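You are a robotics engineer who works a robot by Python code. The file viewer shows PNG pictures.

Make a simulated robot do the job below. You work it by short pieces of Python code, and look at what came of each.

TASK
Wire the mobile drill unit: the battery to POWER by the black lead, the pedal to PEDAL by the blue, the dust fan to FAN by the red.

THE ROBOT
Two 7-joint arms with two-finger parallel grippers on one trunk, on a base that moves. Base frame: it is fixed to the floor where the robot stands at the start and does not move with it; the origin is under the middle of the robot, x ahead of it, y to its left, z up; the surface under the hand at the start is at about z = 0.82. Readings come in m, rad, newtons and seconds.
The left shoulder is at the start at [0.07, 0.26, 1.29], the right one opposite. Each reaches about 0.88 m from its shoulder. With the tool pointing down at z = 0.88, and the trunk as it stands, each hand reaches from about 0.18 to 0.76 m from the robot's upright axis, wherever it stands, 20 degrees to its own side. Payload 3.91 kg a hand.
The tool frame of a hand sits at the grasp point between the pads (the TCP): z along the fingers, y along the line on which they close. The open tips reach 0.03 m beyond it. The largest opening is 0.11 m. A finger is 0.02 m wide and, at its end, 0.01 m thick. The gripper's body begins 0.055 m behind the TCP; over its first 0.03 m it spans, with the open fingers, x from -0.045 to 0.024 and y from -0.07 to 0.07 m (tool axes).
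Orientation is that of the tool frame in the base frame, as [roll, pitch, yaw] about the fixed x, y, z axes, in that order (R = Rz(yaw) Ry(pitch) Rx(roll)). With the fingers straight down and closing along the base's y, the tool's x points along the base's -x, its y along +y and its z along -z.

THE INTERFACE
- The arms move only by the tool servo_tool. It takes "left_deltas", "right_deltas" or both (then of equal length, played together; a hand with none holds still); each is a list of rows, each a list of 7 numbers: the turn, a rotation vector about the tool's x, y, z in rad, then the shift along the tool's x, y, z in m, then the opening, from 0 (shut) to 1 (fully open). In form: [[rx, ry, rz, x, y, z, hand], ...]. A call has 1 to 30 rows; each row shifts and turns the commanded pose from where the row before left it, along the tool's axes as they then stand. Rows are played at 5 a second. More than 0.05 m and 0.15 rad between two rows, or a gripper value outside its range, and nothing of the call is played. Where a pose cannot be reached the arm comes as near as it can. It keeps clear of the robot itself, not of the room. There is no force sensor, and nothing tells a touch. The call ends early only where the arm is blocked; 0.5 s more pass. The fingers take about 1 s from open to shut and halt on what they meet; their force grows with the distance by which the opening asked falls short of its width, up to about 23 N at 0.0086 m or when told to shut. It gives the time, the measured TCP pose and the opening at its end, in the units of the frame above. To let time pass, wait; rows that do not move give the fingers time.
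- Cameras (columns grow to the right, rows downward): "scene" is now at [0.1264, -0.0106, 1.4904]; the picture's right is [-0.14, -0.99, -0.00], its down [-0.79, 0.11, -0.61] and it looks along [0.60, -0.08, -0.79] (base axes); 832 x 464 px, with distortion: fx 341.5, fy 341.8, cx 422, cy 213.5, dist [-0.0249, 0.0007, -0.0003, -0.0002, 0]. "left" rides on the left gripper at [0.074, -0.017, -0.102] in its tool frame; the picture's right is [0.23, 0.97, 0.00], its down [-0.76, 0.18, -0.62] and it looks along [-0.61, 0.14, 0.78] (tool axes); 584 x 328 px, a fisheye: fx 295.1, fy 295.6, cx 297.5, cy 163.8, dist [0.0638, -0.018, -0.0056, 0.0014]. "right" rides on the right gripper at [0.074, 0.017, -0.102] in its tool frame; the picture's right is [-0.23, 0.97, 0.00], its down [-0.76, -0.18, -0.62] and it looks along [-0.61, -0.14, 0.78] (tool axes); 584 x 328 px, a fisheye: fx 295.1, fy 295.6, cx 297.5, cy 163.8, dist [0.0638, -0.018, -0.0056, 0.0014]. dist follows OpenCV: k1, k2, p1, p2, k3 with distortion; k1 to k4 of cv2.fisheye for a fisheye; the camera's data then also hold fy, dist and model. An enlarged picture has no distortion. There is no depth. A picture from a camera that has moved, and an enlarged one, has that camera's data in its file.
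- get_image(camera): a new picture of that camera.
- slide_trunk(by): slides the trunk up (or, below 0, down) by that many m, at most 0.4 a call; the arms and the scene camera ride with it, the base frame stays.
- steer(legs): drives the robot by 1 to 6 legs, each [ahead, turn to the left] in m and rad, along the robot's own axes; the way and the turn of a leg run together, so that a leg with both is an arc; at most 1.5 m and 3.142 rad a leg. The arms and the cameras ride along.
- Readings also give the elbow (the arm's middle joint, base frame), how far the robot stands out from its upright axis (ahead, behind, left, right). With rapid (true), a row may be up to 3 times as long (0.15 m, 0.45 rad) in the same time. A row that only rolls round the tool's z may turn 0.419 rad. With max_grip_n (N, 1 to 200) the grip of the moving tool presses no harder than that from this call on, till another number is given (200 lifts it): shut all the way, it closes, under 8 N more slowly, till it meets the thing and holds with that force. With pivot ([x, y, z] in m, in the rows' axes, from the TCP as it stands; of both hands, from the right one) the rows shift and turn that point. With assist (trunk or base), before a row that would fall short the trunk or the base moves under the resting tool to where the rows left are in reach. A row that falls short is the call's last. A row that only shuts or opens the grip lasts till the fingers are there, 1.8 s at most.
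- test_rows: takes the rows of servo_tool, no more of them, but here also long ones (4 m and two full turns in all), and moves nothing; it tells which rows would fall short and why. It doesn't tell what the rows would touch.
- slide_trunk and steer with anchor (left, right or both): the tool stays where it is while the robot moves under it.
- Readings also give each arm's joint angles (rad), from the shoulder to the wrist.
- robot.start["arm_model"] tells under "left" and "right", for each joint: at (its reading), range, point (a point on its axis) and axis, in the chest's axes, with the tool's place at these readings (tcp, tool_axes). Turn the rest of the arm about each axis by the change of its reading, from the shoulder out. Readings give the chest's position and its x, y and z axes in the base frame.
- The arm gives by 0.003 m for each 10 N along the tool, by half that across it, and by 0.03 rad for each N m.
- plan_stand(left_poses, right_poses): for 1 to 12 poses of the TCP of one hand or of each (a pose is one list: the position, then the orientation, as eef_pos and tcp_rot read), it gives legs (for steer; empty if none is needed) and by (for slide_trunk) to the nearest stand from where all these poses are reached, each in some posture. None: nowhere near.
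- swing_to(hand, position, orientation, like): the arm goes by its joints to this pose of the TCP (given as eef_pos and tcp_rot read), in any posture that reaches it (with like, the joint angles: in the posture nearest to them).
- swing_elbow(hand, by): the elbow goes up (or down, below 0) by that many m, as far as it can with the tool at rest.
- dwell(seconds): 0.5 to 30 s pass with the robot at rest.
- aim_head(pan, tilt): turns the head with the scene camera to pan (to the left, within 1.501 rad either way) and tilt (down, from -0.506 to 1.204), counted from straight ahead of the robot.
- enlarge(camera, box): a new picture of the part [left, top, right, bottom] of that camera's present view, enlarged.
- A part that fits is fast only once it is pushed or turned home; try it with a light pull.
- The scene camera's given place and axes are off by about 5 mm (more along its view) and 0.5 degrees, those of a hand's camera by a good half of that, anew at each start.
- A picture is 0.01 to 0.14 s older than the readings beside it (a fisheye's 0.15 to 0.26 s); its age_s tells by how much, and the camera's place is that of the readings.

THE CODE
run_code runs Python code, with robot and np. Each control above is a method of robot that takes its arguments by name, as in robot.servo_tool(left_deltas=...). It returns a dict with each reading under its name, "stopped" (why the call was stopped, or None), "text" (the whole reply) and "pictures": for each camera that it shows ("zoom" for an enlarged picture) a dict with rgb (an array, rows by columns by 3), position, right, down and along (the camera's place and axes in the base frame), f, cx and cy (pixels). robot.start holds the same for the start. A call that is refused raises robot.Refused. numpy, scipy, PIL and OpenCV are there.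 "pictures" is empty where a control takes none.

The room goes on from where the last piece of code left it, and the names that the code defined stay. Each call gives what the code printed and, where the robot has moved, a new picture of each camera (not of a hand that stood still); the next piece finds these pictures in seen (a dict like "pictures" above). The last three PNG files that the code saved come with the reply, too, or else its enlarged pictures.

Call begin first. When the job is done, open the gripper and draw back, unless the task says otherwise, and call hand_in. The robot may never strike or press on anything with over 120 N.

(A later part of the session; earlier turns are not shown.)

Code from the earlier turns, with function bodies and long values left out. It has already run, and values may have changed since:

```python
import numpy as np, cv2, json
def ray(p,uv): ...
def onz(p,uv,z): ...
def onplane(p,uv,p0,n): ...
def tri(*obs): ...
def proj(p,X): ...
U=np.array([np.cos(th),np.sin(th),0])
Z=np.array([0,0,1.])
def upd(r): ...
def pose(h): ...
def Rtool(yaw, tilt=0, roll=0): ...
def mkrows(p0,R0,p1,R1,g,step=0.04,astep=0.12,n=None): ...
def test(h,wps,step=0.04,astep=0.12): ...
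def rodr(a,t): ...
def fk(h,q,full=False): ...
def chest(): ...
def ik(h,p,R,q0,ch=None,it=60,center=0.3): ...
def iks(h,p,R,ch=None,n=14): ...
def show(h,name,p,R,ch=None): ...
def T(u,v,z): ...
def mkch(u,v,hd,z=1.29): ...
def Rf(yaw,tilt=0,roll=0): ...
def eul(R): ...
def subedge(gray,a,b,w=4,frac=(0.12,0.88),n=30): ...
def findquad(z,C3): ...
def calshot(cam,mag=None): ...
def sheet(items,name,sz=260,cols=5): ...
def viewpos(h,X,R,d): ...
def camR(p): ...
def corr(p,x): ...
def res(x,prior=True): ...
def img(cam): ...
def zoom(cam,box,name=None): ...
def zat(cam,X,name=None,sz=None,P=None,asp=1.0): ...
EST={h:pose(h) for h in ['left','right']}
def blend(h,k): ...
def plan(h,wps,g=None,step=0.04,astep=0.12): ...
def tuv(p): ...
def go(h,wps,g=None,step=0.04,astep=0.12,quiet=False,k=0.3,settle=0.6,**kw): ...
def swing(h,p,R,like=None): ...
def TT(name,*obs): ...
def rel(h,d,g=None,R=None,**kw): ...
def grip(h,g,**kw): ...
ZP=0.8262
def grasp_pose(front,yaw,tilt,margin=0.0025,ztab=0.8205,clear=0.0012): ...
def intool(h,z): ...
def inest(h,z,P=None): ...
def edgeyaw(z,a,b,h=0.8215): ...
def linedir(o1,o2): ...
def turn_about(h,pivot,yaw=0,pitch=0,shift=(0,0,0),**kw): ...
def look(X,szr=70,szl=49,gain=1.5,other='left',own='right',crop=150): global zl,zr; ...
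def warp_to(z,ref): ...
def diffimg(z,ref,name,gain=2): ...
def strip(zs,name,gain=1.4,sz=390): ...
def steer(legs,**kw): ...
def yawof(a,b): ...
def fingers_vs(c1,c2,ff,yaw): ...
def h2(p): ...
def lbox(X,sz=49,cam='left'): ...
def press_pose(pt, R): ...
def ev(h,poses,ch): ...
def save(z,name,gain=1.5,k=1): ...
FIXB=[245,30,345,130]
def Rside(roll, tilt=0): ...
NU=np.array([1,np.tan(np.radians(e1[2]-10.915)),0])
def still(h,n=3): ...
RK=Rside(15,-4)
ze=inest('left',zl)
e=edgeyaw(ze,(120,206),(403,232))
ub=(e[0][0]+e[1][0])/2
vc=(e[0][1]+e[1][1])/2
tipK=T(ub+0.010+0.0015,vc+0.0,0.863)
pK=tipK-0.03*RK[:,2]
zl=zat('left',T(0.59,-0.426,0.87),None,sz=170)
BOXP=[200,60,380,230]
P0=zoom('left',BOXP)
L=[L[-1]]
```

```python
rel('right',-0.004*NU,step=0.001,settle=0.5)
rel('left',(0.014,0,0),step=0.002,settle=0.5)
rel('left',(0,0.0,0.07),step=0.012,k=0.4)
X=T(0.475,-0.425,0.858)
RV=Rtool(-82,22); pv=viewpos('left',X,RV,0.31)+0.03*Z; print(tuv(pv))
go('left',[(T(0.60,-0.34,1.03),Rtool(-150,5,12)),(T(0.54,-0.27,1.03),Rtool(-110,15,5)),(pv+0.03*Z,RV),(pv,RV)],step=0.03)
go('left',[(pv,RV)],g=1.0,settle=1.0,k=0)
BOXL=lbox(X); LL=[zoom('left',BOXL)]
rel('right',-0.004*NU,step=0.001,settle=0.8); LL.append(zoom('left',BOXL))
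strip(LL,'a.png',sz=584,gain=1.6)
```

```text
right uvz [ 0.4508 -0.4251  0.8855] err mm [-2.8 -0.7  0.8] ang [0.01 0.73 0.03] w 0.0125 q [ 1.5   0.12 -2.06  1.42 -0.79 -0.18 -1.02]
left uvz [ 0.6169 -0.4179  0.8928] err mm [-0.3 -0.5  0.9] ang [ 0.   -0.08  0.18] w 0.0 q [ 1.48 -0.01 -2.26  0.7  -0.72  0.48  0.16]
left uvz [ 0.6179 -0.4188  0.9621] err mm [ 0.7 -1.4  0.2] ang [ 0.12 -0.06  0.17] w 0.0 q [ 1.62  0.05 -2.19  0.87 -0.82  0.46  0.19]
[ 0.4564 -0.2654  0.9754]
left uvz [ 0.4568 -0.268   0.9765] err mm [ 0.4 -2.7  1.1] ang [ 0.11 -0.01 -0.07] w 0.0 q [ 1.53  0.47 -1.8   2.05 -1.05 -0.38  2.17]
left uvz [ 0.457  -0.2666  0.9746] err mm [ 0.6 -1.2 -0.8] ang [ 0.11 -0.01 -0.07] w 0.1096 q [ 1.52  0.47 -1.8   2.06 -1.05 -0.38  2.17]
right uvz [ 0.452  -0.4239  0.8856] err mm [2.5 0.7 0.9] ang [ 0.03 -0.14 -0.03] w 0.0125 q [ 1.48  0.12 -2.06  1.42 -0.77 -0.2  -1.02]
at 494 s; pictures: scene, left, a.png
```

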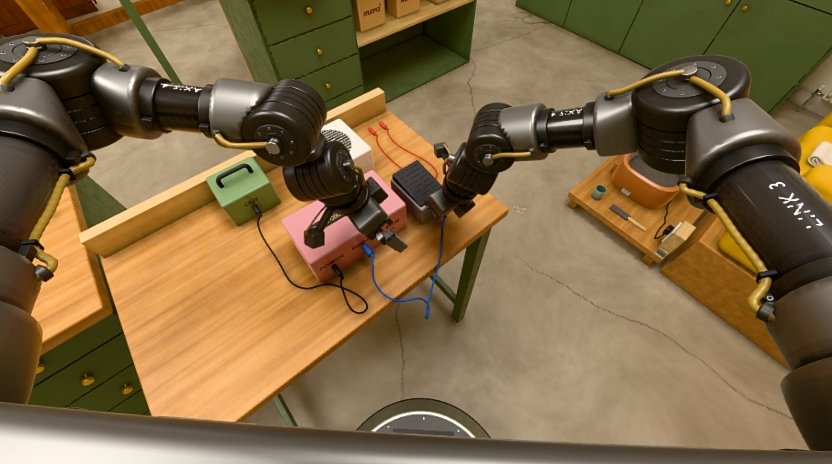

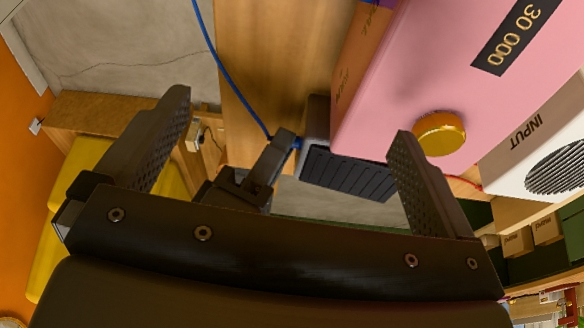

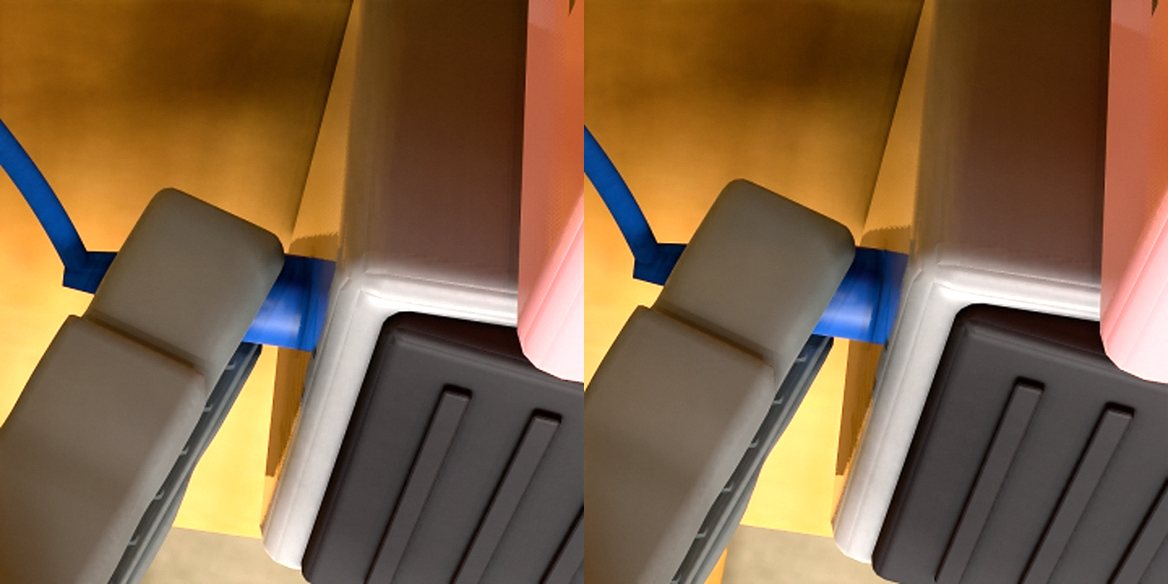

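```python
rel('right',0.0025*NU,step=0.001,settle=0.5)
grip('right',0.28); blend('right',0.5)
rel('right',(-0.006,0,0.03),step=0.01)
rel('right',(0.02,-0.06,0.13),step=0.025,k=0.3)
go('left',[(T(0.55,-0.12,1.07),Rtool(-100,22)),(T(0.62,-0.02,1.10),Rtool(-120,22))])
for u,v,hd in [(0.14,-0.116,12),(0.14,-0.116,20),(0.14,-0.116,0),(0.14,-0.116,-10),(0.04,-0.08,-10)]:
    ch=mkch(u,v,hd)
    print(u,v,hd,ev('right',[(T(.82,-.48,.853),Rf(9,14)),(T(.82,-.52,.853),Rf(9,20)),(T(.66,-.315,.886),Rf(11,14)),(T(.45,-.317,.886),Rf(11,20))],ch),'|',
      ev('left',[(T(.79,-.25,.94),Rtool(-78,35)),(T(.65,-.14,.98),Rtool(-80,20)),(T(.59,-.25,.945),Rtool(-78,35))],ch))
steer([[0.14,0],[0,0.75]])
upd(robot.aim_head(pan=-0.45,tilt=0.90))
print(tuv(pose('left')[0]),tuv(pose('right')[0]))
```

```text
right uvz [ 0.4522 -0.4242  0.8857] err mm [0.2 0.3 1. ] ang [0.14 0.12 0.03] w 0.0125 q [ 1.48  0.11 -2.06  1.41 -0.78 -0.19 -1.03]
right width 0.0304
right uvz [ 0.4468 -0.4245  0.9163] err mm [0.6 0.5 1.6] ang [0.07 0.06 0.01] w 0.0304 q [ 1.54  0.14 -2.03  1.5  -0.83 -0.19 -0.98]
right uvz [ 0.4648 -0.4836  1.0444] err mm [-1.3  1.4 -0.3] ang [0.07 0.06 0.01] w 0.0304 q [ 1.76  0.21 -1.94  1.44 -0.96  0.05 -1.04]
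left uvz [ 0.6201 -0.0193  1.1007] err mm [0.1 0.7 0.7] ang [-0.04 -0.07  0.19] w 0.1096 q [ 1.9   1.23 -1.79  2.   -1.32  0.4   0.85]
0.14 -0.116 12  0.59(j5 q7 -1.0)  0.65(j5 q7 -1.1)  0.44(j5 q7 -0.3)   --              |  0.07(j2 q7  1.4)  0.51(j5 q7  1.4)  0.44(j2 q7  1.4)
0.14 -0.116 20  0.60(j5 q7 -1.0)  0.68(j3 q7 -1.0)  0.42(j5 q7 -0.2)   --              |   --               0.33(j2 q7  1.3)  0.27(j2 q7  1.3)
0.14 -0.116 0  0.28(j2 q7  2.5)  0.48(j4 q7 -1.2)  0.45(j5 q7 -0.4)  0.15(j4 q7  0.6) |  0.52(j2 q7  1.2)  0.58(j5 q7  1.6)  0.68(j2 q7  1.6)
0.14 -0.116 -10   --                --               0.40(j2 q7 -0.6)  0.28(j4 q7  0.2) |  0.74(j5 q7  1.2)  0.50(j4 q7  1.7)  0.52(j4 q7  1.6)
0.04 -0.08 -10   --                --               0.22(j2 q7 -1.2)  0.44(j5 q7 -0.3) |  0.32(j3 q7  1.4)  0.58(j5 q7  1.4)  0.74(j3 q7  1.5)
base [0.1583, -0.0871, 0.225] [ 0.1403 -0.1144  1.2923]
[0.559  0.2914 1.1007] [ 0.7693 -0.1486  1.0445]
at 509 s; pictures: scene, right, left
```

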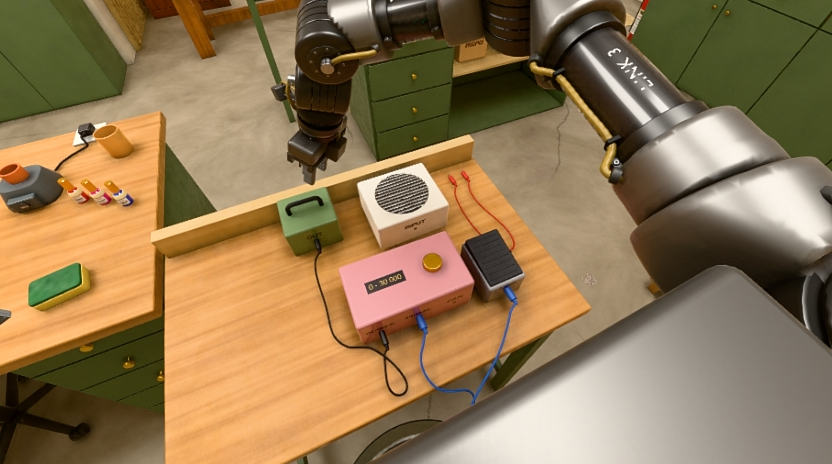

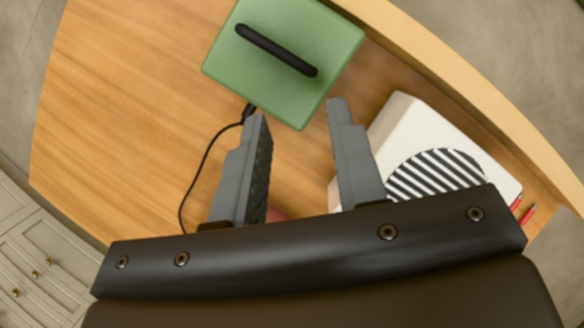

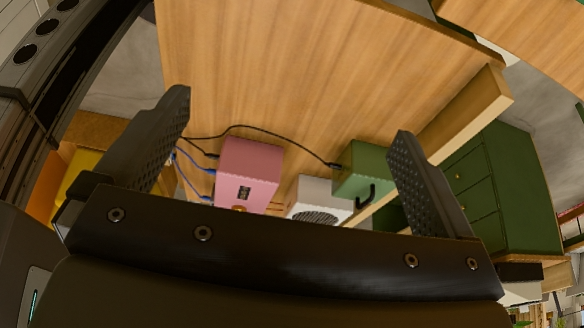

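```python
zs=zat('scene',T(0.82,-0.49,0.826),'a.png',sz=70,asp=1.4)
zs2=zat('scene',T(0.70,-0.33,0.87),'b.png',sz=150,asp=1.4)
```

```text
at 509 s; pictures: a.png, b.png
```

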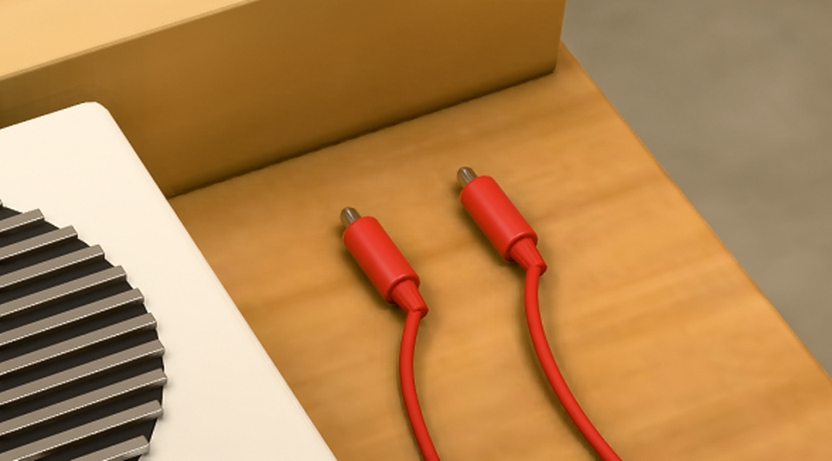

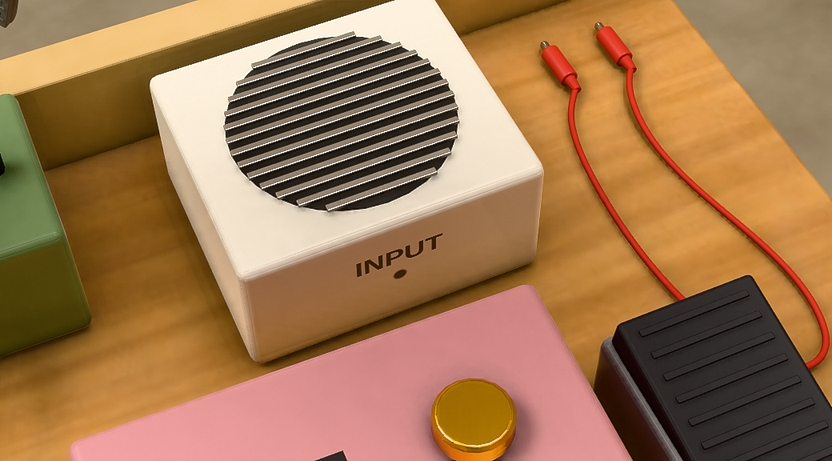

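```python
e=edgeyaw(zs2,(260,362),(532,262)); print(e); uf=(e[0][0]+e[1][0])/2
nf=np.array([np.cos(np.radians(e[2])),np.sin(np.radians(e[2])),0]); pf=T(*e[0])
INP=onplane(zs2,(400,274),pf,nf); print('INPUT',tuv(INP))
a=onplane(zs2,(245,275),pf+0.001*U,nf); print('top FL',tuv(a),'FR',tuv(onplane(zs2,(543,168),pf+0.001*U,nf)),'BL',tuv(onz(zs2,(151,79),a[2])))
print('unit back',tuv(onz(zs2,(71,444),0.9125)),tuv(onz(zs2,(531,284),0.9125)))
print('grille',[tuv(onz(zs2,uv,a[2])) for uv in [(225,130),(459,115),(340,211),(340,36)]])
for t,f,b in [((346,210),(356,229),(404,289)),((462,169),(474,188),(524,247))]:
    t,f,b=[onz(zs,x,0.8262) for x in (t,f,b)]; print(tuv(t),tuv(f),tuv(b),yawof(t,b))
print('board',tuv(onz(zs,(360,135),0.8205)))
```

```text
(array([ 0.686 , -0.2327,  0.8215]), array([ 0.6873, -0.3942,  0.8215]), np.float64(11.376927823386566))
INPUT [ 0.6867 -0.3145  0.8552]
top FL [ 0.687  -0.233   0.8994] FR [ 0.6883 -0.3964  0.9014] BL [ 0.8326 -0.229   0.8994]
unit back [ 0.6213 -0.1306  0.9125] [ 0.6178 -0.3546  0.9125]
grille [array([ 0.7811, -0.2543,  0.8994]), array([ 0.741 , -0.3725,  0.8994]), array([ 0.7056, -0.2903,  0.8994]), array([ 0.8218, -0.3357,  0.8994])]
[ 0.8353 -0.4737  0.8262] [ 0.8272 -0.4729  0.8262] [ 0.8002 -0.4749  0.8262] 12.875204126598302
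[ 0.8368 -0.5127  0.8262] [ 0.8283 -0.5123  0.8262] [ 0.8011 -0.5143  0.8262] 13.525909009013628
board [ 0.867  -0.4944  0.8205]
at 509 s; pictures: none, as the robot has not moved
```

```python
f=T(0.8272,-0.4735,0.8262); yaw=12.5
pg,Rg=grasp_pose(f,yaw,14,margin=0.003); print(tuv(pg))
wp=[(T(0.78,-0.36,1.04),Rf(20,14)),(pg+0.12*Z,Rg)]
test('right',wp+[(pg,Rg)])
go('right',wp,g=0.25)
go('right',[(pg+0.022*Z,Rg)],step=0.02)
zr=zat('right',f,'a.png',sz=130); zs=zat('scene',f+0.03*Z,'c.png',sz=80,asp=1.4)
```

```text
[ 0.8072 -0.4741  0.8527]
13 every row is in reach
right uvz [ 0.8073 -0.4759  0.9725] err mm [ 0.  -1.8 -0.2] ang [ 0.05  0.21 -0.04] w 0.0278 q [ 1.66  0.67 -2.03  1.28 -1.01  0.03 -0.92]
right uvz [ 0.8076 -0.475   0.8751] err mm [ 0.3 -1.   0.4] ang [ 0.05  0.21 -0.04] w 0.0278 q [ 1.48  0.6  -2.07  1.12 -0.83  0.02 -0.96]
at 515 s; pictures: scene, right, a.png, c.png
```

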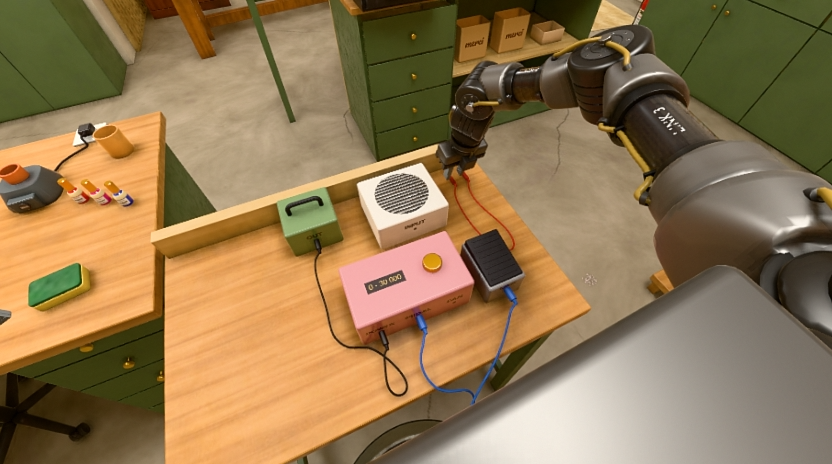

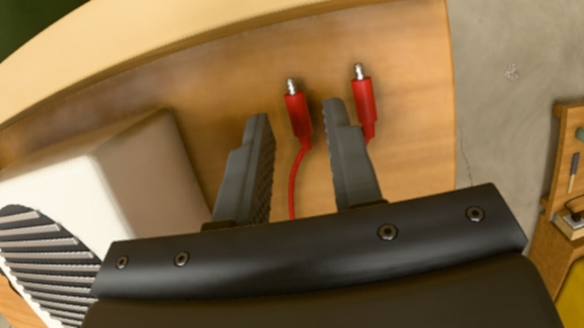

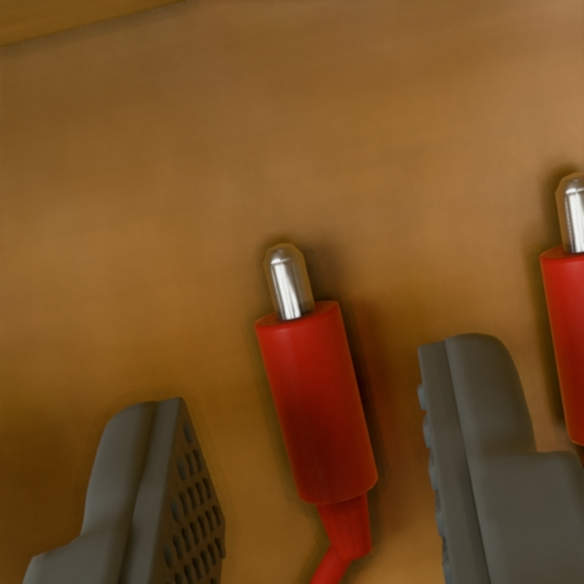

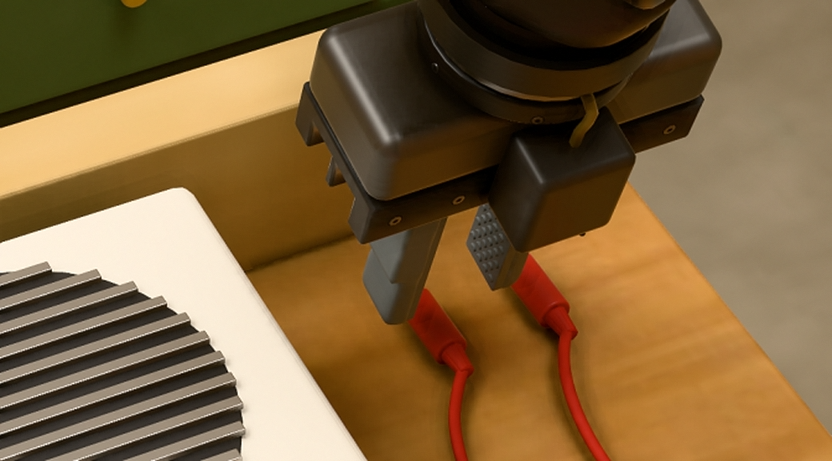

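```python
ze=inest('right',zr); f1=onz(ze,(298,313),ZP); t1=onz(ze,(282,246),ZP); b1=onz(ze,(338,492),ZP)
print(tuv(f1),yawof(t1,b1),np.linalg.norm(f1-b1),np.linalg.norm(f1-t1),'dia',np.hypot(340-256,322-303)/zr['f']*((f1-ze['position'])@ze['along']))
rb=TT('body rear',(zr,(338,490)),(zs,(452,351))); cr=TT('left finger rear corner',(zr,(226,558)),(zs,(405,323)))
p,R=EST['right']; print('model corner',tuv(p+R@np.array([-0.0095,-0.014,0.0295])),'dz',cr[2]-rb[2])
```

```text
[ 0.8265 -0.4728  0.8262] 12.371902499037073 0.025935019132719662 0.008967604183903353 dia 0.011608981042864619
body rear uvz [ 0.8008 -0.4747  0.8257] [0.0001, 0.0001]
left finger rear corner uvz [ 0.8015 -0.4588  0.8446] [0.0019, 0.0019]
model corner [ 0.8048 -0.4604  0.8439] dz 0.018974369964460447
at 515 s; pictures: none, as the robot has not moved
```

```python
p,R=EST['right']; pg=T(0.8061,-0.4738,p[2]-0.022); print(tuv(p),tuv(pg))
go('right',[(pg+0.01*Z,R),(pg,R)],step=0.004,k=0)
z0=zoom('right',[235,50,345,160])
grip('right',0.0)
z1=zoom('right',[235,50,345,160])
rel('right',(-0.003,-0.002,0.03),step=0.008)
z2=zoom('right',[235,50,345,160]); strip([z0,z1,z2],'a.png',sz=500)
```

```text
[ 0.8073 -0.4743  0.8748] [ 0.8061 -0.4738  0.8528]
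right uvz [ 0.804  -0.4754  0.8525] err mm [-2.1 -1.6 -0.3] ang [ 0.03  0.14 -0.03] w 0.0278 q [ 1.43  0.59 -2.07  1.09 -0.8   0.02 -0.97]
right width 0.0106
right uvz [ 0.802  -0.4764  0.8832] err mm [-1.1 -0.6  0.4] ang [ 0.03  0.14 -0.03] w 0.0106 q [ 1.49  0.63 -2.06  1.17 -0.85  0.   -0.95]
at 521 s; pictures: scene, right, a.png
```

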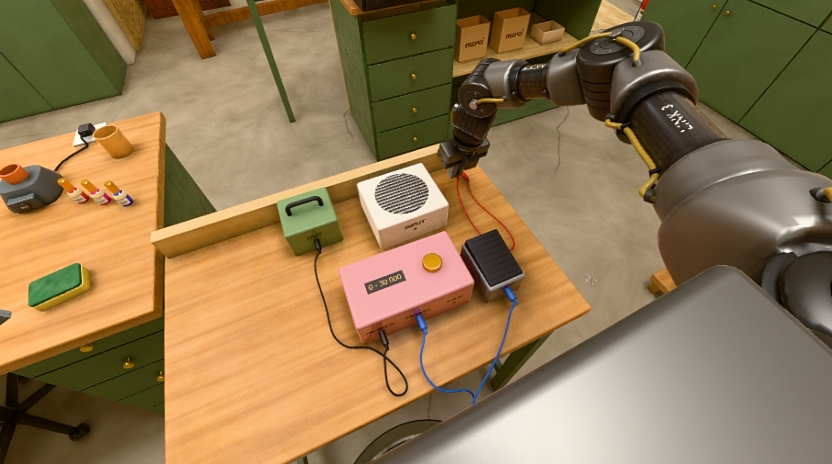

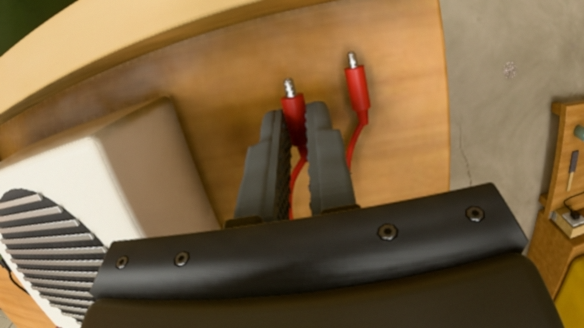

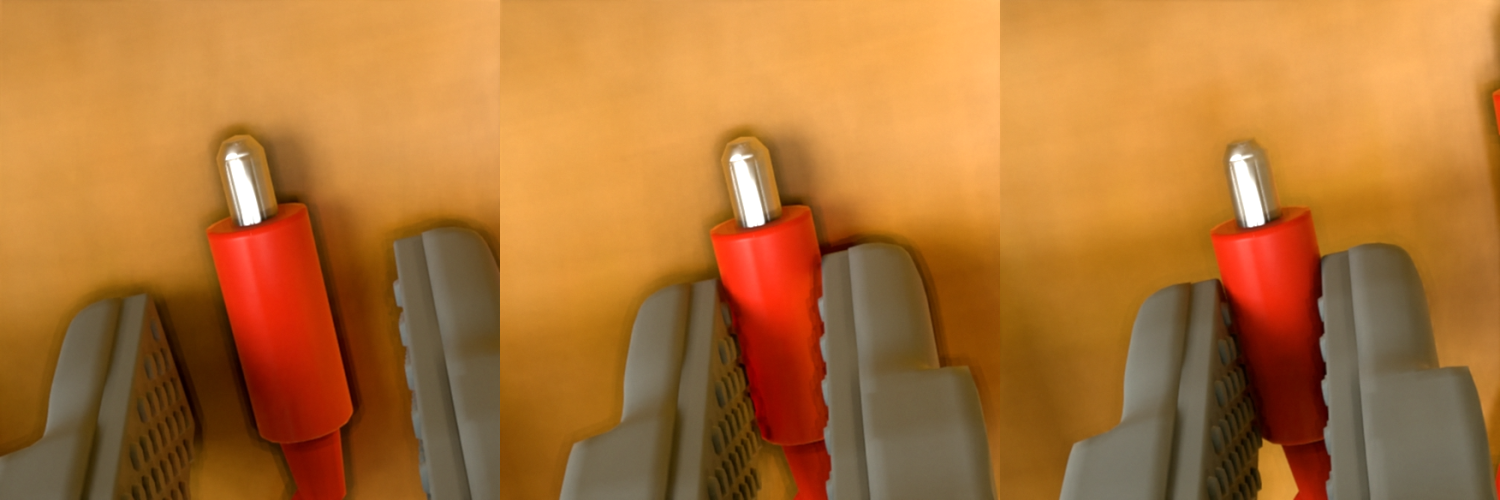

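```python
TIPR=Rf(0,14).T@np.array([0.0205+0.009,0,-0.0262])
INP=T(0.6867,-0.3145,0.858); Ri=Rf(11.4,14); ppre=INP-0.008*U-Ri@TIPR; print(tuv(ppre))
go('right',[(T(0.77,-0.465,0.95),Ri),(T(0.70,-0.42,0.985),Ri),(T(0.655,-0.36,0.985),Ri),(T(0.645,-0.3145,0.975),Ri)],step=0.012)
steer([[0,-0.25]],anchor='right')
upd(robot.aim_head(pan=-0.2,tilt=0.92))
RV=Rtool(-84,20); pv=viewpos('left',INP,RV,0.33)+0.025*Z; print(tuv(pv),ev('left',[(pv,RV)],chest()))
go('left',[(T(0.62,0.05,1.07),Rtool(-95,20)),(pv,RV)],g=0.9)
zr=zat('right',INP,'a.png',sz=130); zl=zat('left',INP,None,sz=110); save(zl,'b.png',gain=1.2)
```

```text
[ 0.6492 -0.3147  0.8842]
right uvz [ 0.6448 -0.3146  0.975 ] err mm [-0.2 -0.1  0. ] ang [-0.   -0.16  0.11] w 0.0105 q [ 1.67  0.55 -1.97  2.04 -1.2  -0.32 -0.08]
base [0.156, -0.0901, -0.016] [ 0.1415 -0.1151  1.2983]
[ 0.672  -0.1405  0.9864]  0.59(j5 q7  1.5)
left uvz [ 0.6708 -0.1416  0.9894] err mm [-1.2 -1.1  3. ] ang [ 0.24 -0.01  0.04] w 0.0987 q [ 1.6   0.42 -1.79  1.76 -1.02  0.02  1.46]
at 535 s; pictures: scene, right, left, a.png, b.png
```

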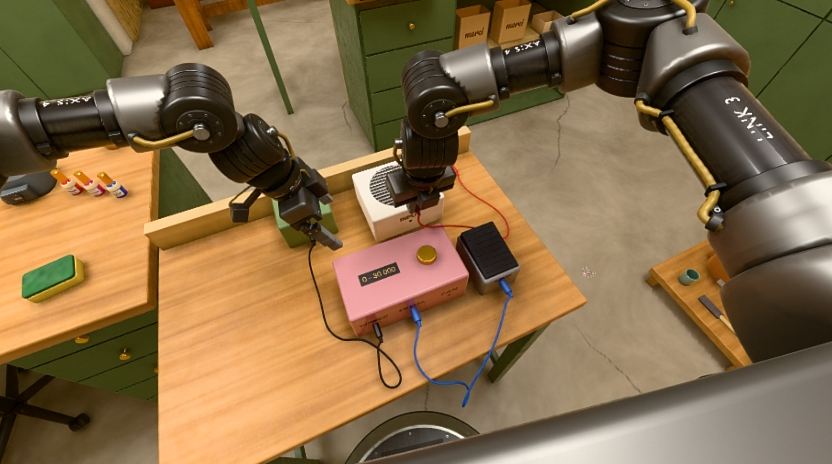

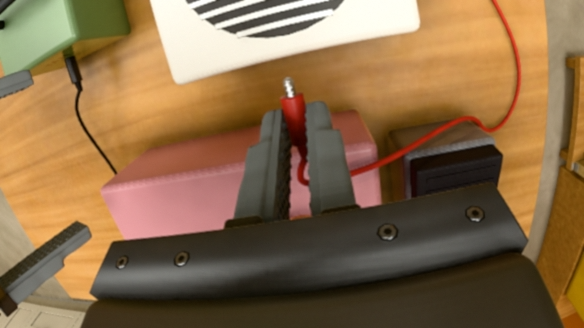

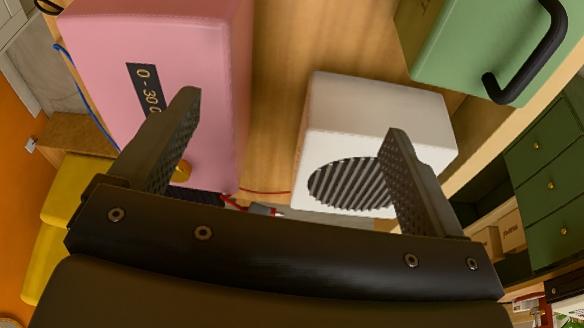

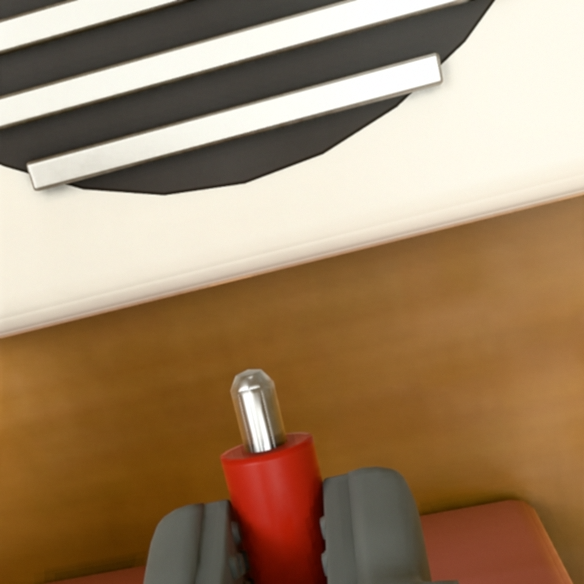

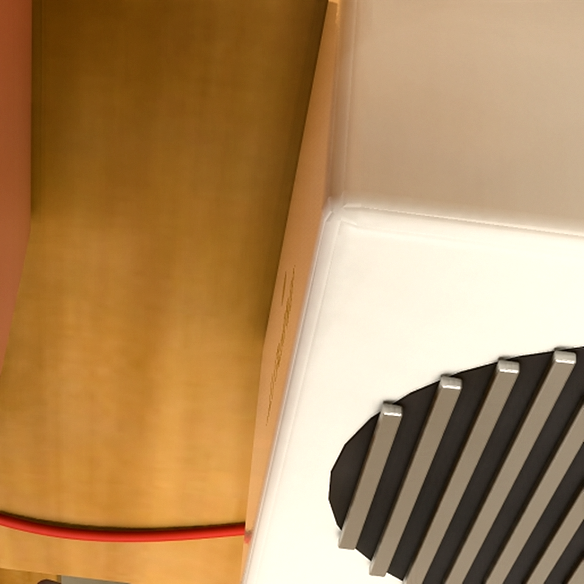

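```python
RV=Rtool(-64,20); pv=viewpos('left',INP,RV,0.32)+0.025*Z; print(tuv(pv),ev('left',[(pv,RV)],chest()))
go('left',[(pv,RV)],g=1.0)
rel('right',(-0.04,0,0.005),step=0.012,settle=1.0)
zr=zoom('right',[190,0,370,110],'a.png'); zl=zat('left',INP,None,sz=110); save(zl,'b.png',gain=1.2)
zr_back=zr; P_back=EST['right']
```

```text
[ 0.6169 -0.1638  0.9812]  0.54(j4 q7  2.1)
left uvz [ 0.6197 -0.163   0.9831] err mm [2.8 0.8 1.9] ang [-0.24 -0.02  0.16] w 0.1098 q [ 1.56  0.36 -1.75  1.97 -1.09 -0.25  2.02]
right uvz [ 0.6058 -0.3114  0.981 ] err mm [-0.1  0.4  0.5] ang [ 0.11  0.02 -0.09] w 0.0105 q [ 1.68  0.27 -1.9   1.95 -1.22 -0.26 -0.14]
at 539 s; pictures: scene, right, left, a.png, b.png
```

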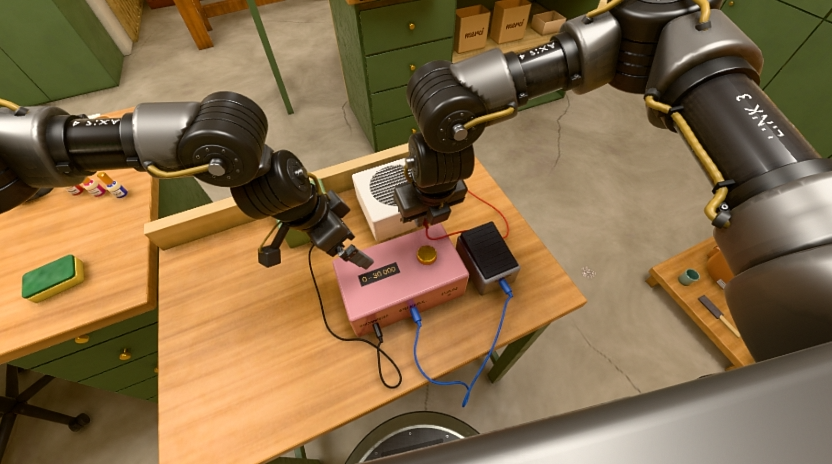

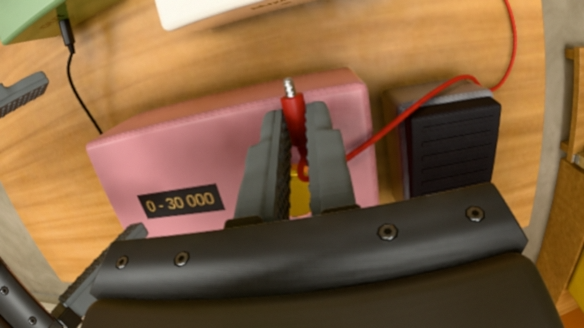

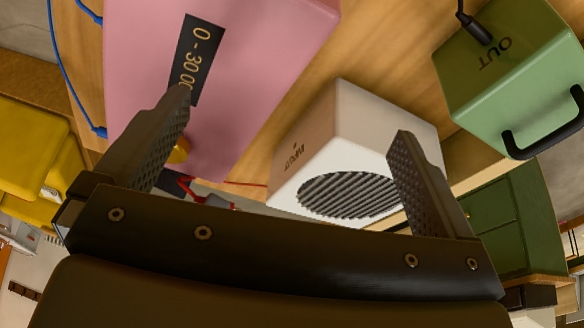

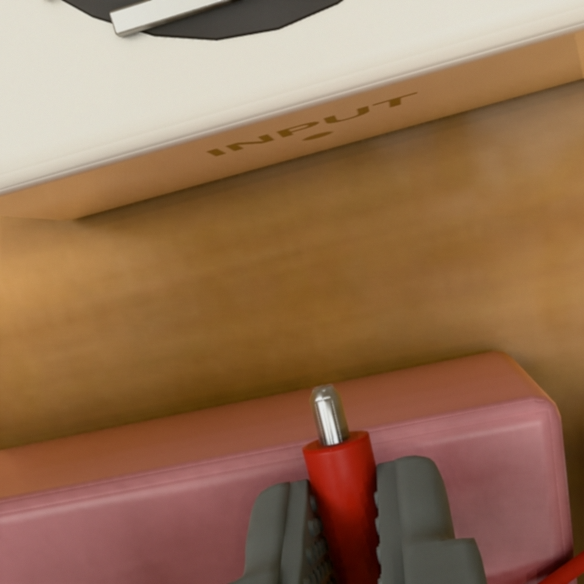

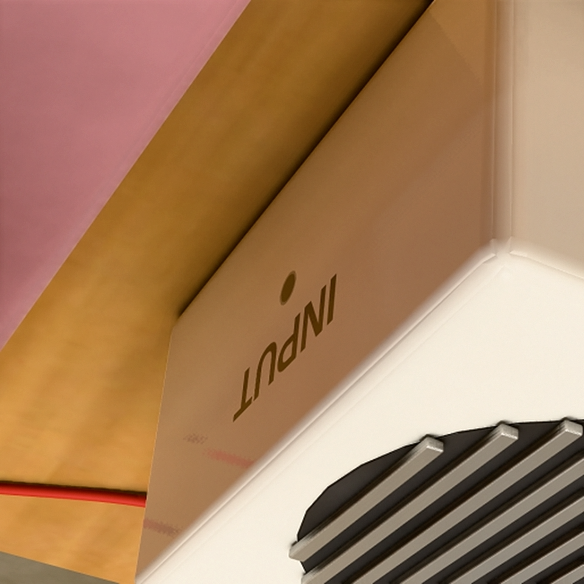

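```python
H=TT('hole',(zr,(316.5,136)),(zl,(288,287.5)))
ze=inest('right',zr); He=onz(ze,(316.5,136),H[2]); print('est frame',tuv(He))
e1=edgeyaw(ze,(78,218),(583,78)); print(e1,edgeyaw(zl,(430,2),(180,317)))
nf=np.array([np.cos(np.radians(e1[2])),np.sin(np.radians(e1[2])),0])
print('unit back bottom',edgeyaw(ze,(0,449),(495,351)))
print('slat corner',tuv(onz(ze,(117,33),0.9025)),'disc vertices',tuv(onz(ze,(218,40),0.9003)),tuv(onz(ze,(272,31),0.9003)))
p,R=EST['right']; tpe=onz(ze,(322,387),(p+R@TIPR)[2]); print('tip',tuv(tpe),tuv(p+R@TIPR)); TIPR=R.T@(tpe-p)
print('pin yaw',yawof(tpe,onz(ze,(337,447),tpe[2])))
Ri=Rf(e1[2],14); ppre=He-0.009*U-Ri@TIPR; print(tuv(ppre))
go('right',[(ppre+0.085*Z,Ri),(ppre+0.04*Z,Ri)],step=0.008,k=0.1)
zl=zat('left',INP+T(-0.04,0,0.04),None,sz=130); save(zl,'b.png',gain=1.2)
```

```text
hole uvz [ 0.6844 -0.3136  0.8572] [0.0003, 0.0003]
est frame [ 0.6836 -0.3115  0.8572]
(array([ 0.6824, -0.2345,  0.8215]), array([ 0.6859, -0.3834,  0.8215]), np.float64(12.233122620698197)) (array([ 0.6847, -0.2561,  0.8215]), array([ 0.6871, -0.3873,  0.8215]), np.float64(11.971497088319737))
unit back bottom (array([ 0.6221, -0.1848,  0.8215]), array([ 0.6202, -0.3503,  0.8215]), np.float64(10.26575876372928))
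slat corner [ 0.7033 -0.2805  0.9025] disc vertices [ 0.6984 -0.2992  0.9003] [ 0.6975 -0.3099  0.9003]
tip [ 0.6367 -0.3111  0.9543] [ 0.6353 -0.3113  0.9543]
pin yaw 12.77898877657527
[ 0.6438 -0.3124  0.8834]
right uvz [ 0.6442 -0.3136  0.9232] err mm [ 0.4 -1.2 -0.2] ang [-0.04  0.07 -0.03] w 0.0105 q [ 1.56  0.24 -1.94  1.71 -1.12 -0.29 -0.35]
at 543 s; pictures: scene, right, b.png
```

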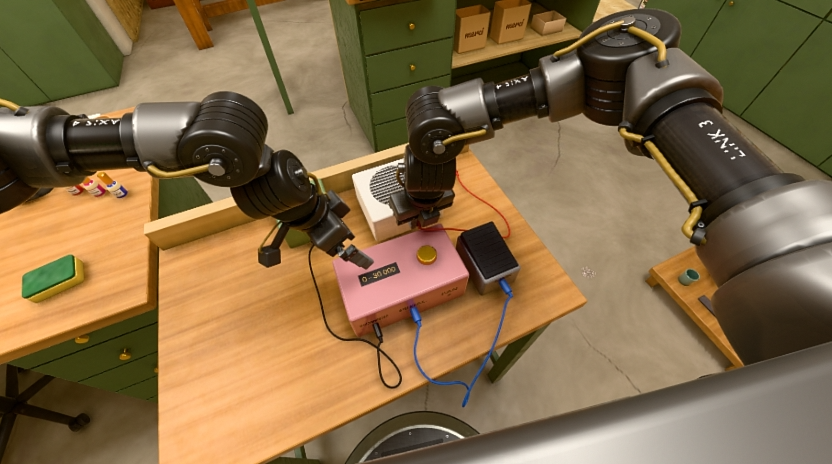

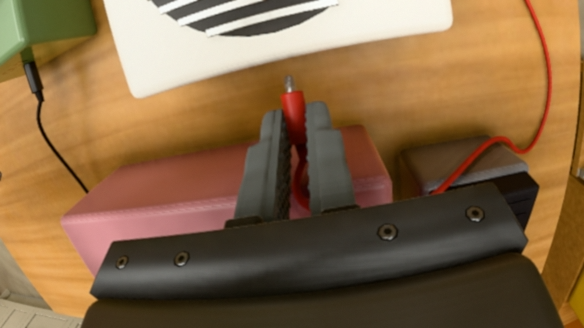

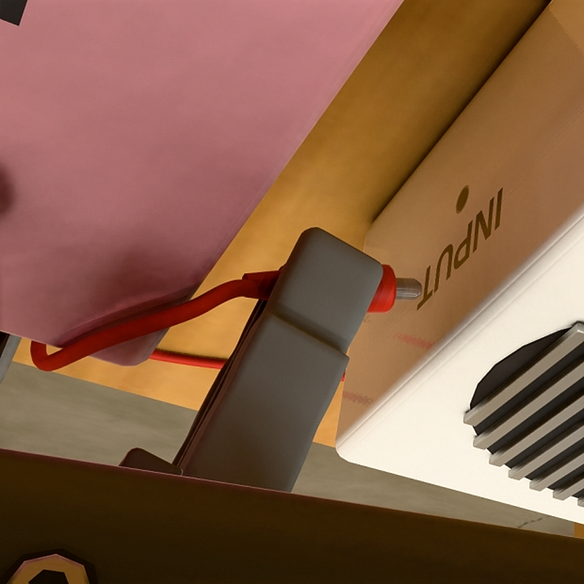

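```python
go('right',[(ppre+0.02*Z+0.001*U,Ri),(ppre+0.001*U,Ri)],step=0.004,k=0,settle=1.0)
zr=zoom('right',[220,0,360,130],'a.png'); zl=zat('left',INP+T(-0.025,0,0.005),None,sz=80); save(zl,'b.png',gain=1.3,k=2)
```

```text
right uvz [ 0.6455 -0.3129  0.8821] err mm [ 0.7 -0.5 -1.3] ang [-0.04  0.07 -0.03] w 0.0105 q [ 1.49  0.22 -1.99  1.64 -1.04 -0.33 -0.4 ]
at 546 s; pictures: scene, right, a.png, b.png
```

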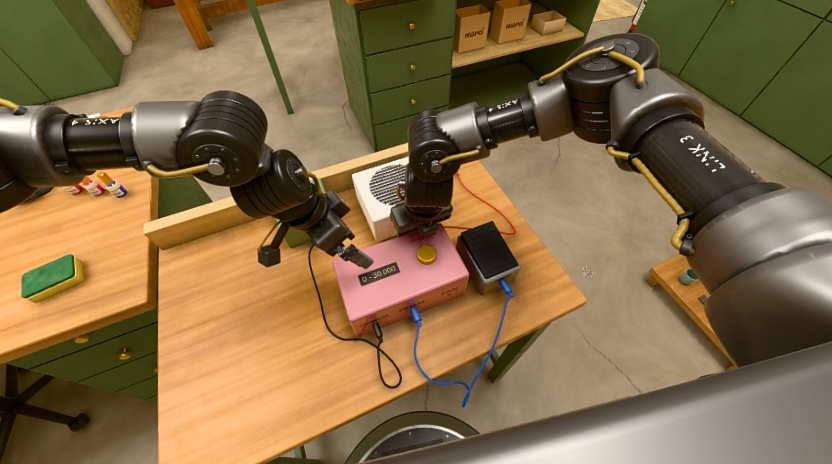

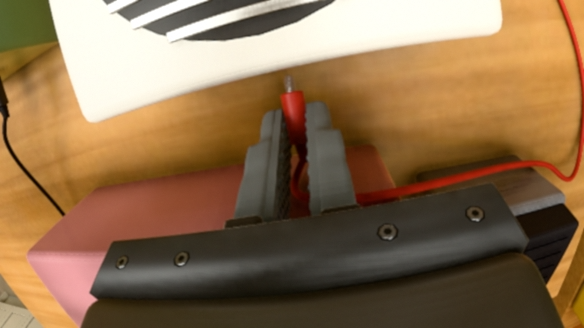

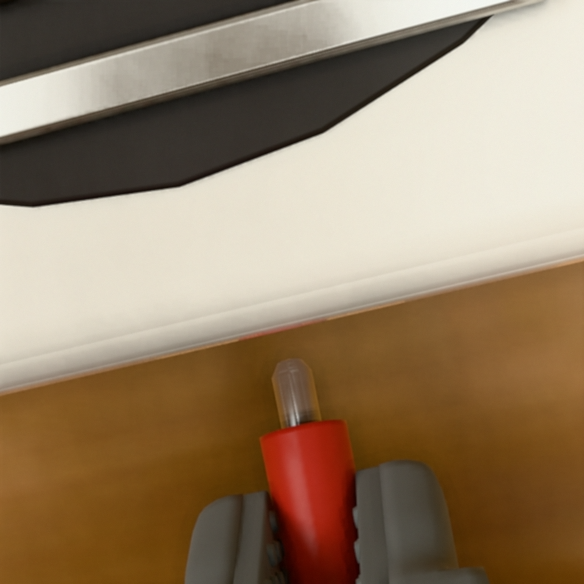

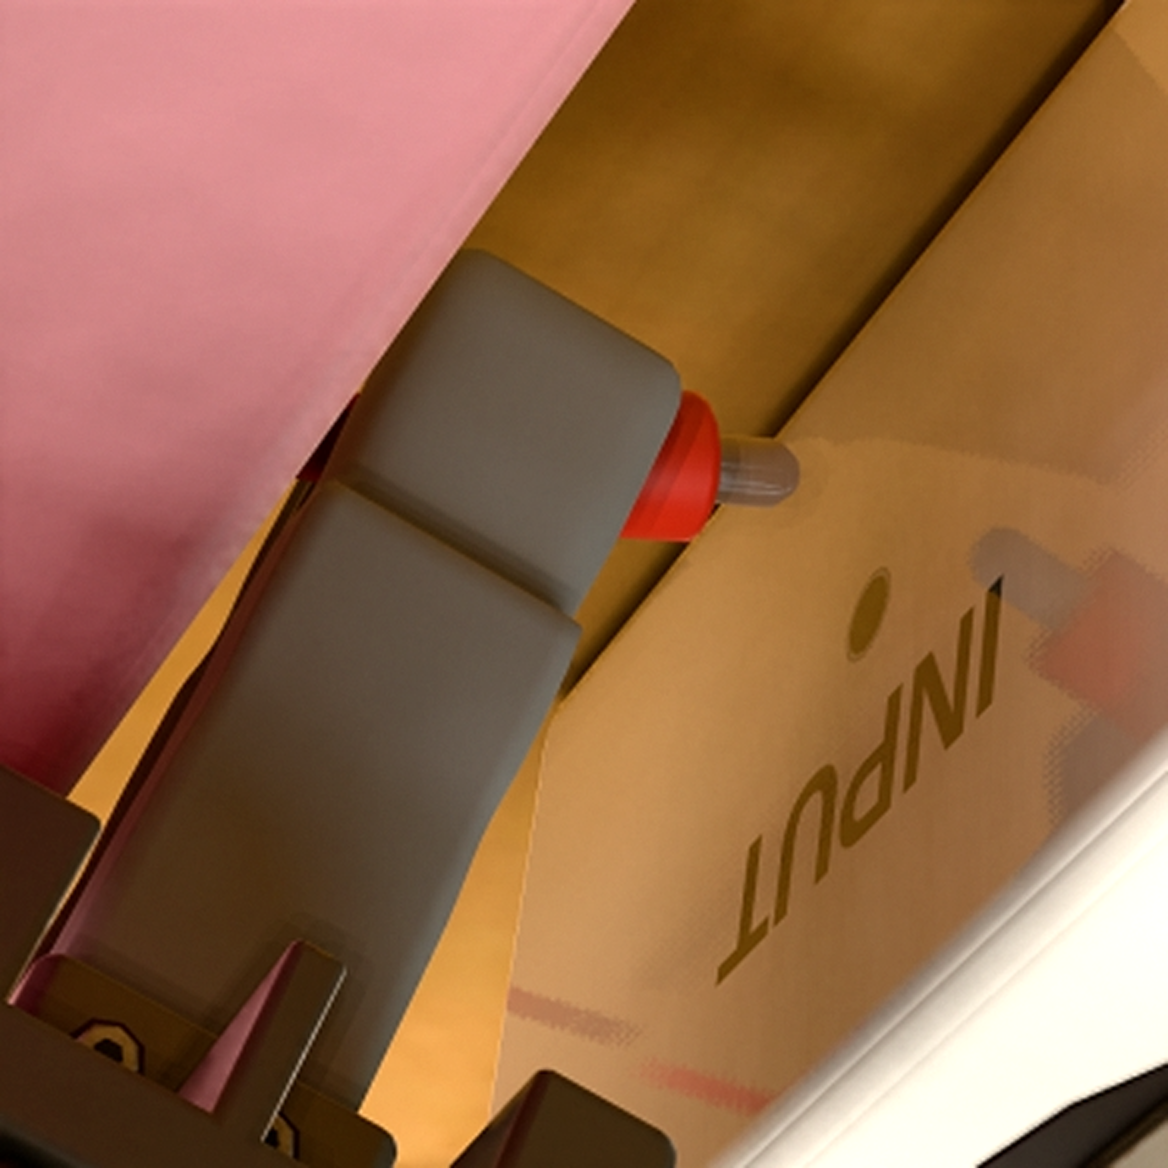

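```python
tp=TT('tip',(zr,(291,360)),(zl,h2((797,472)))); print(linedir((zr,(291,360),(304,428)),(zl,h2((797,472)),h2((690,466)))))
rel('right',(0.001,-0.03,0.008),step=0.006)
rel('right',(0.002,-0.08,0.0),step=0.008)
rel('right',(0.05,-0.045,0.0),step=0.008)
zs=zat('scene',T(0.66,-0.45,0.85),'c.png',sz=170,asp=1.4)
```

```text
tip uvz [ 0.6757 -0.3121  0.848 ] [0.0015, 0.0015]
(array([ 0.9273,  0.1979, -0.3178]), np.float64(12.045170693313654), np.float64(-18.531182874425863))
right uvz [ 0.6461 -0.342   0.8904] err mm [ 0.3  0.3 -1. ] ang [-0.04  0.07 -0.03] w 0.0105 q [ 1.51  0.29 -1.99  1.67 -1.03 -0.32 -0.45]
right uvz [ 0.6473 -0.4227  0.8906] err mm [-0.5 -0.4 -0.8] ang [-0.04  0.07 -0.03] w 0.0105 q [ 1.52  0.47 -2.01  1.67 -0.97 -0.29 -0.63]
right uvz [ 0.6984 -0.4685  0.8899] err mm [ 0.6 -1.2 -1.5] ang [-0.04  0.07 -0.03] w 0.0105 q [ 1.56  0.46 -2.05  1.44 -0.91 -0.12 -0.81]
at 554 s; pictures: scene, right, c.png
```

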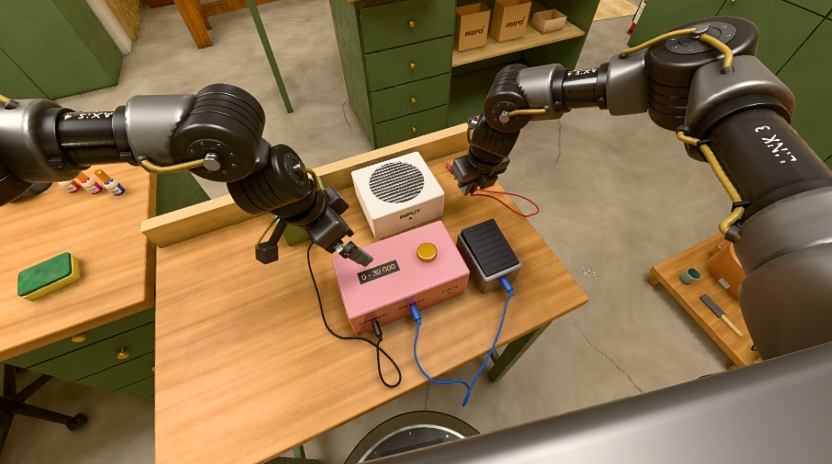

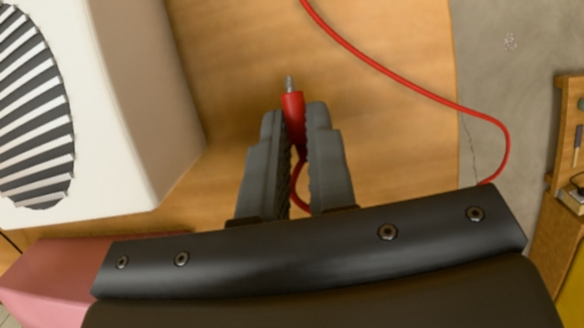

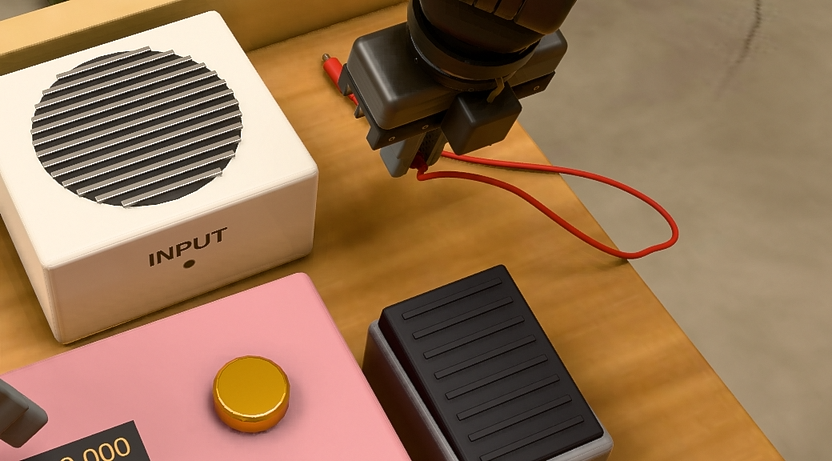

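```python
p,R=EST['right']; blend('right',0.3); p,R=EST['right']
pg=p.copy(); pg[2]=0.8528
go('right',[(pg+0.012*Z,R)],step=0.006,k=0)
go('right',[(pg,R)],step=0.002,k=0)
z0=zoom('right',[235,50,345,160])
grip('right',0.15)
z1=zoom('right',[235,50,345,160])
grip('right',0.0)
z2=zoom('right',[235,50,345,160]); strip([z0,z1,z2],'a.png',sz=500)
```

```text
right uvz [ 0.6972 -0.4667  0.8645] err mm [-0.7  1.  -0.3] ang [-0.03  0.05 -0.02] w 0.0105 q [ 1.51  0.45 -2.06  1.4  -0.87 -0.14 -0.83]
right uvz [ 0.698  -0.4674  0.8547] err mm [0.  0.3 1.9] ang [ 0.24 -0.42 -0.04] w 0.0105 q [ 1.48  0.44 -2.06  1.38 -0.85 -0.15 -0.85]
right width 0.0164
right width 0.0107
at 561 s; pictures: scene, right, a.png
```

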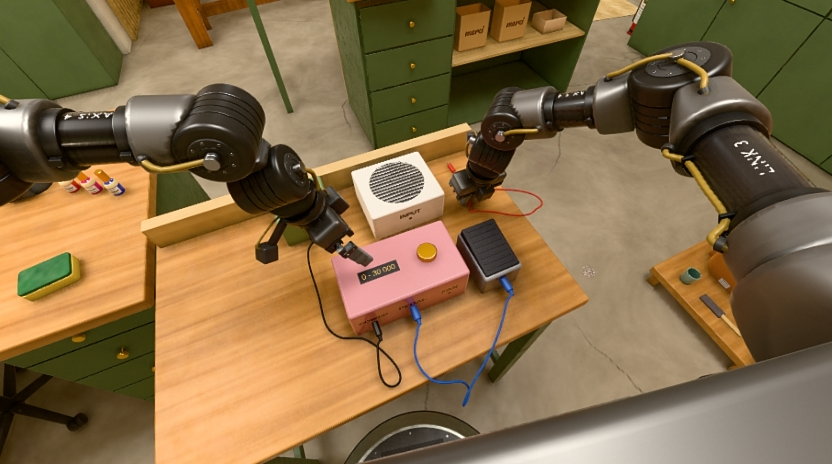

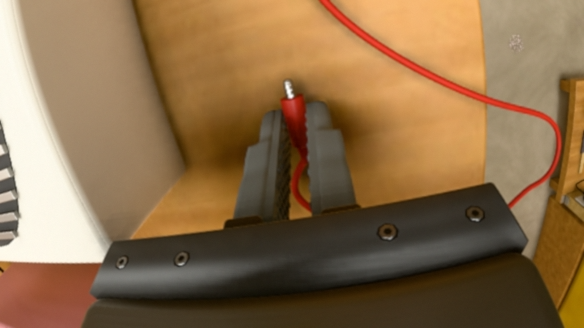

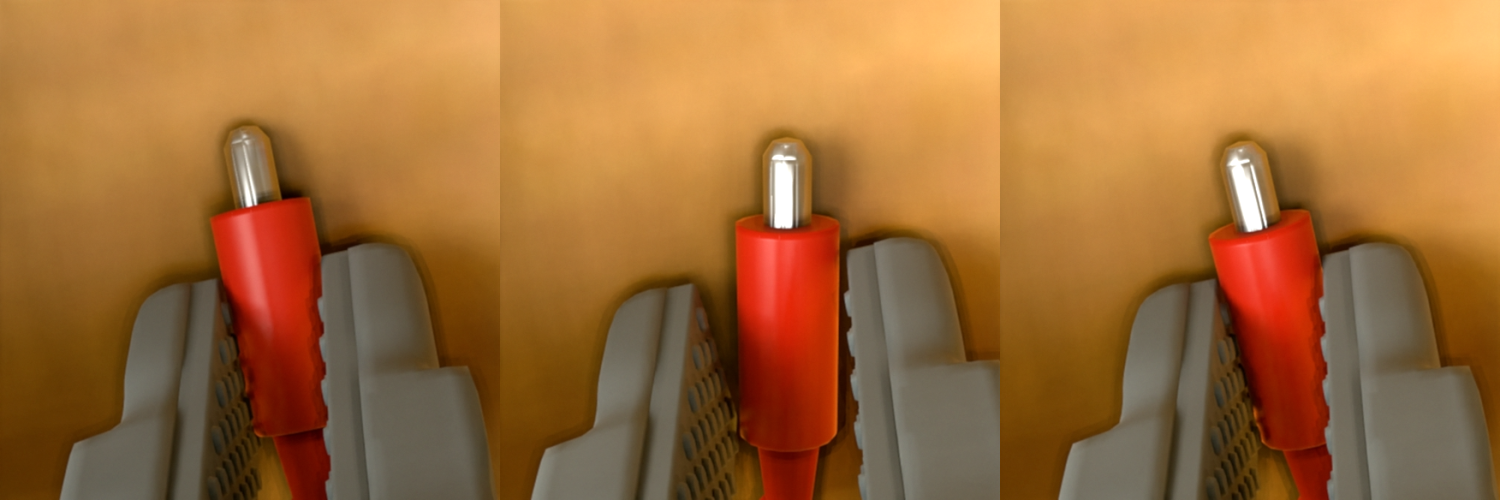

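```python
p,R=EST['right']
go('right',[(T(0.695,-0.466,0.872),Ri),(T(0.662,-0.44,0.882),Ri),(T(0.648,-0.41,0.882),Ri),(T(0.646,-0.36,0.882),Ri)],step=0.007,k=0.1)
z1=zoom('right',[235,50,345,160],'c.png')
go('right',[(T(0.6455,-0.313,0.8835),Ri)],step=0.005,k=0,settle=1.0)
zr=zoom('right',[220,0,360,130],'a.png'); zl=zat('left',INP+T(-0.025,0,0.005),None,sz=80); save(zl,'b.png',gain=1.3,k=2)
```

```text
right uvz [ 0.6465 -0.3608  0.8808] err mm [ 0.5 -0.8 -1.2] ang [ 0.17 -0.35 -0.12] w 0.0107 q [ 1.49  0.33 -2.    1.66 -1.   -0.34 -0.51]
right uvz [ 0.6467 -0.3142  0.8808] err mm [ 1.2 -1.2 -2.7] ang [-0.08 -0.29  0.16] w 0.0107 q [ 1.48  0.22 -1.97  1.63 -1.06 -0.35 -0.42]
at 570 s; pictures: scene, right, c.png, a.png, b.png
```

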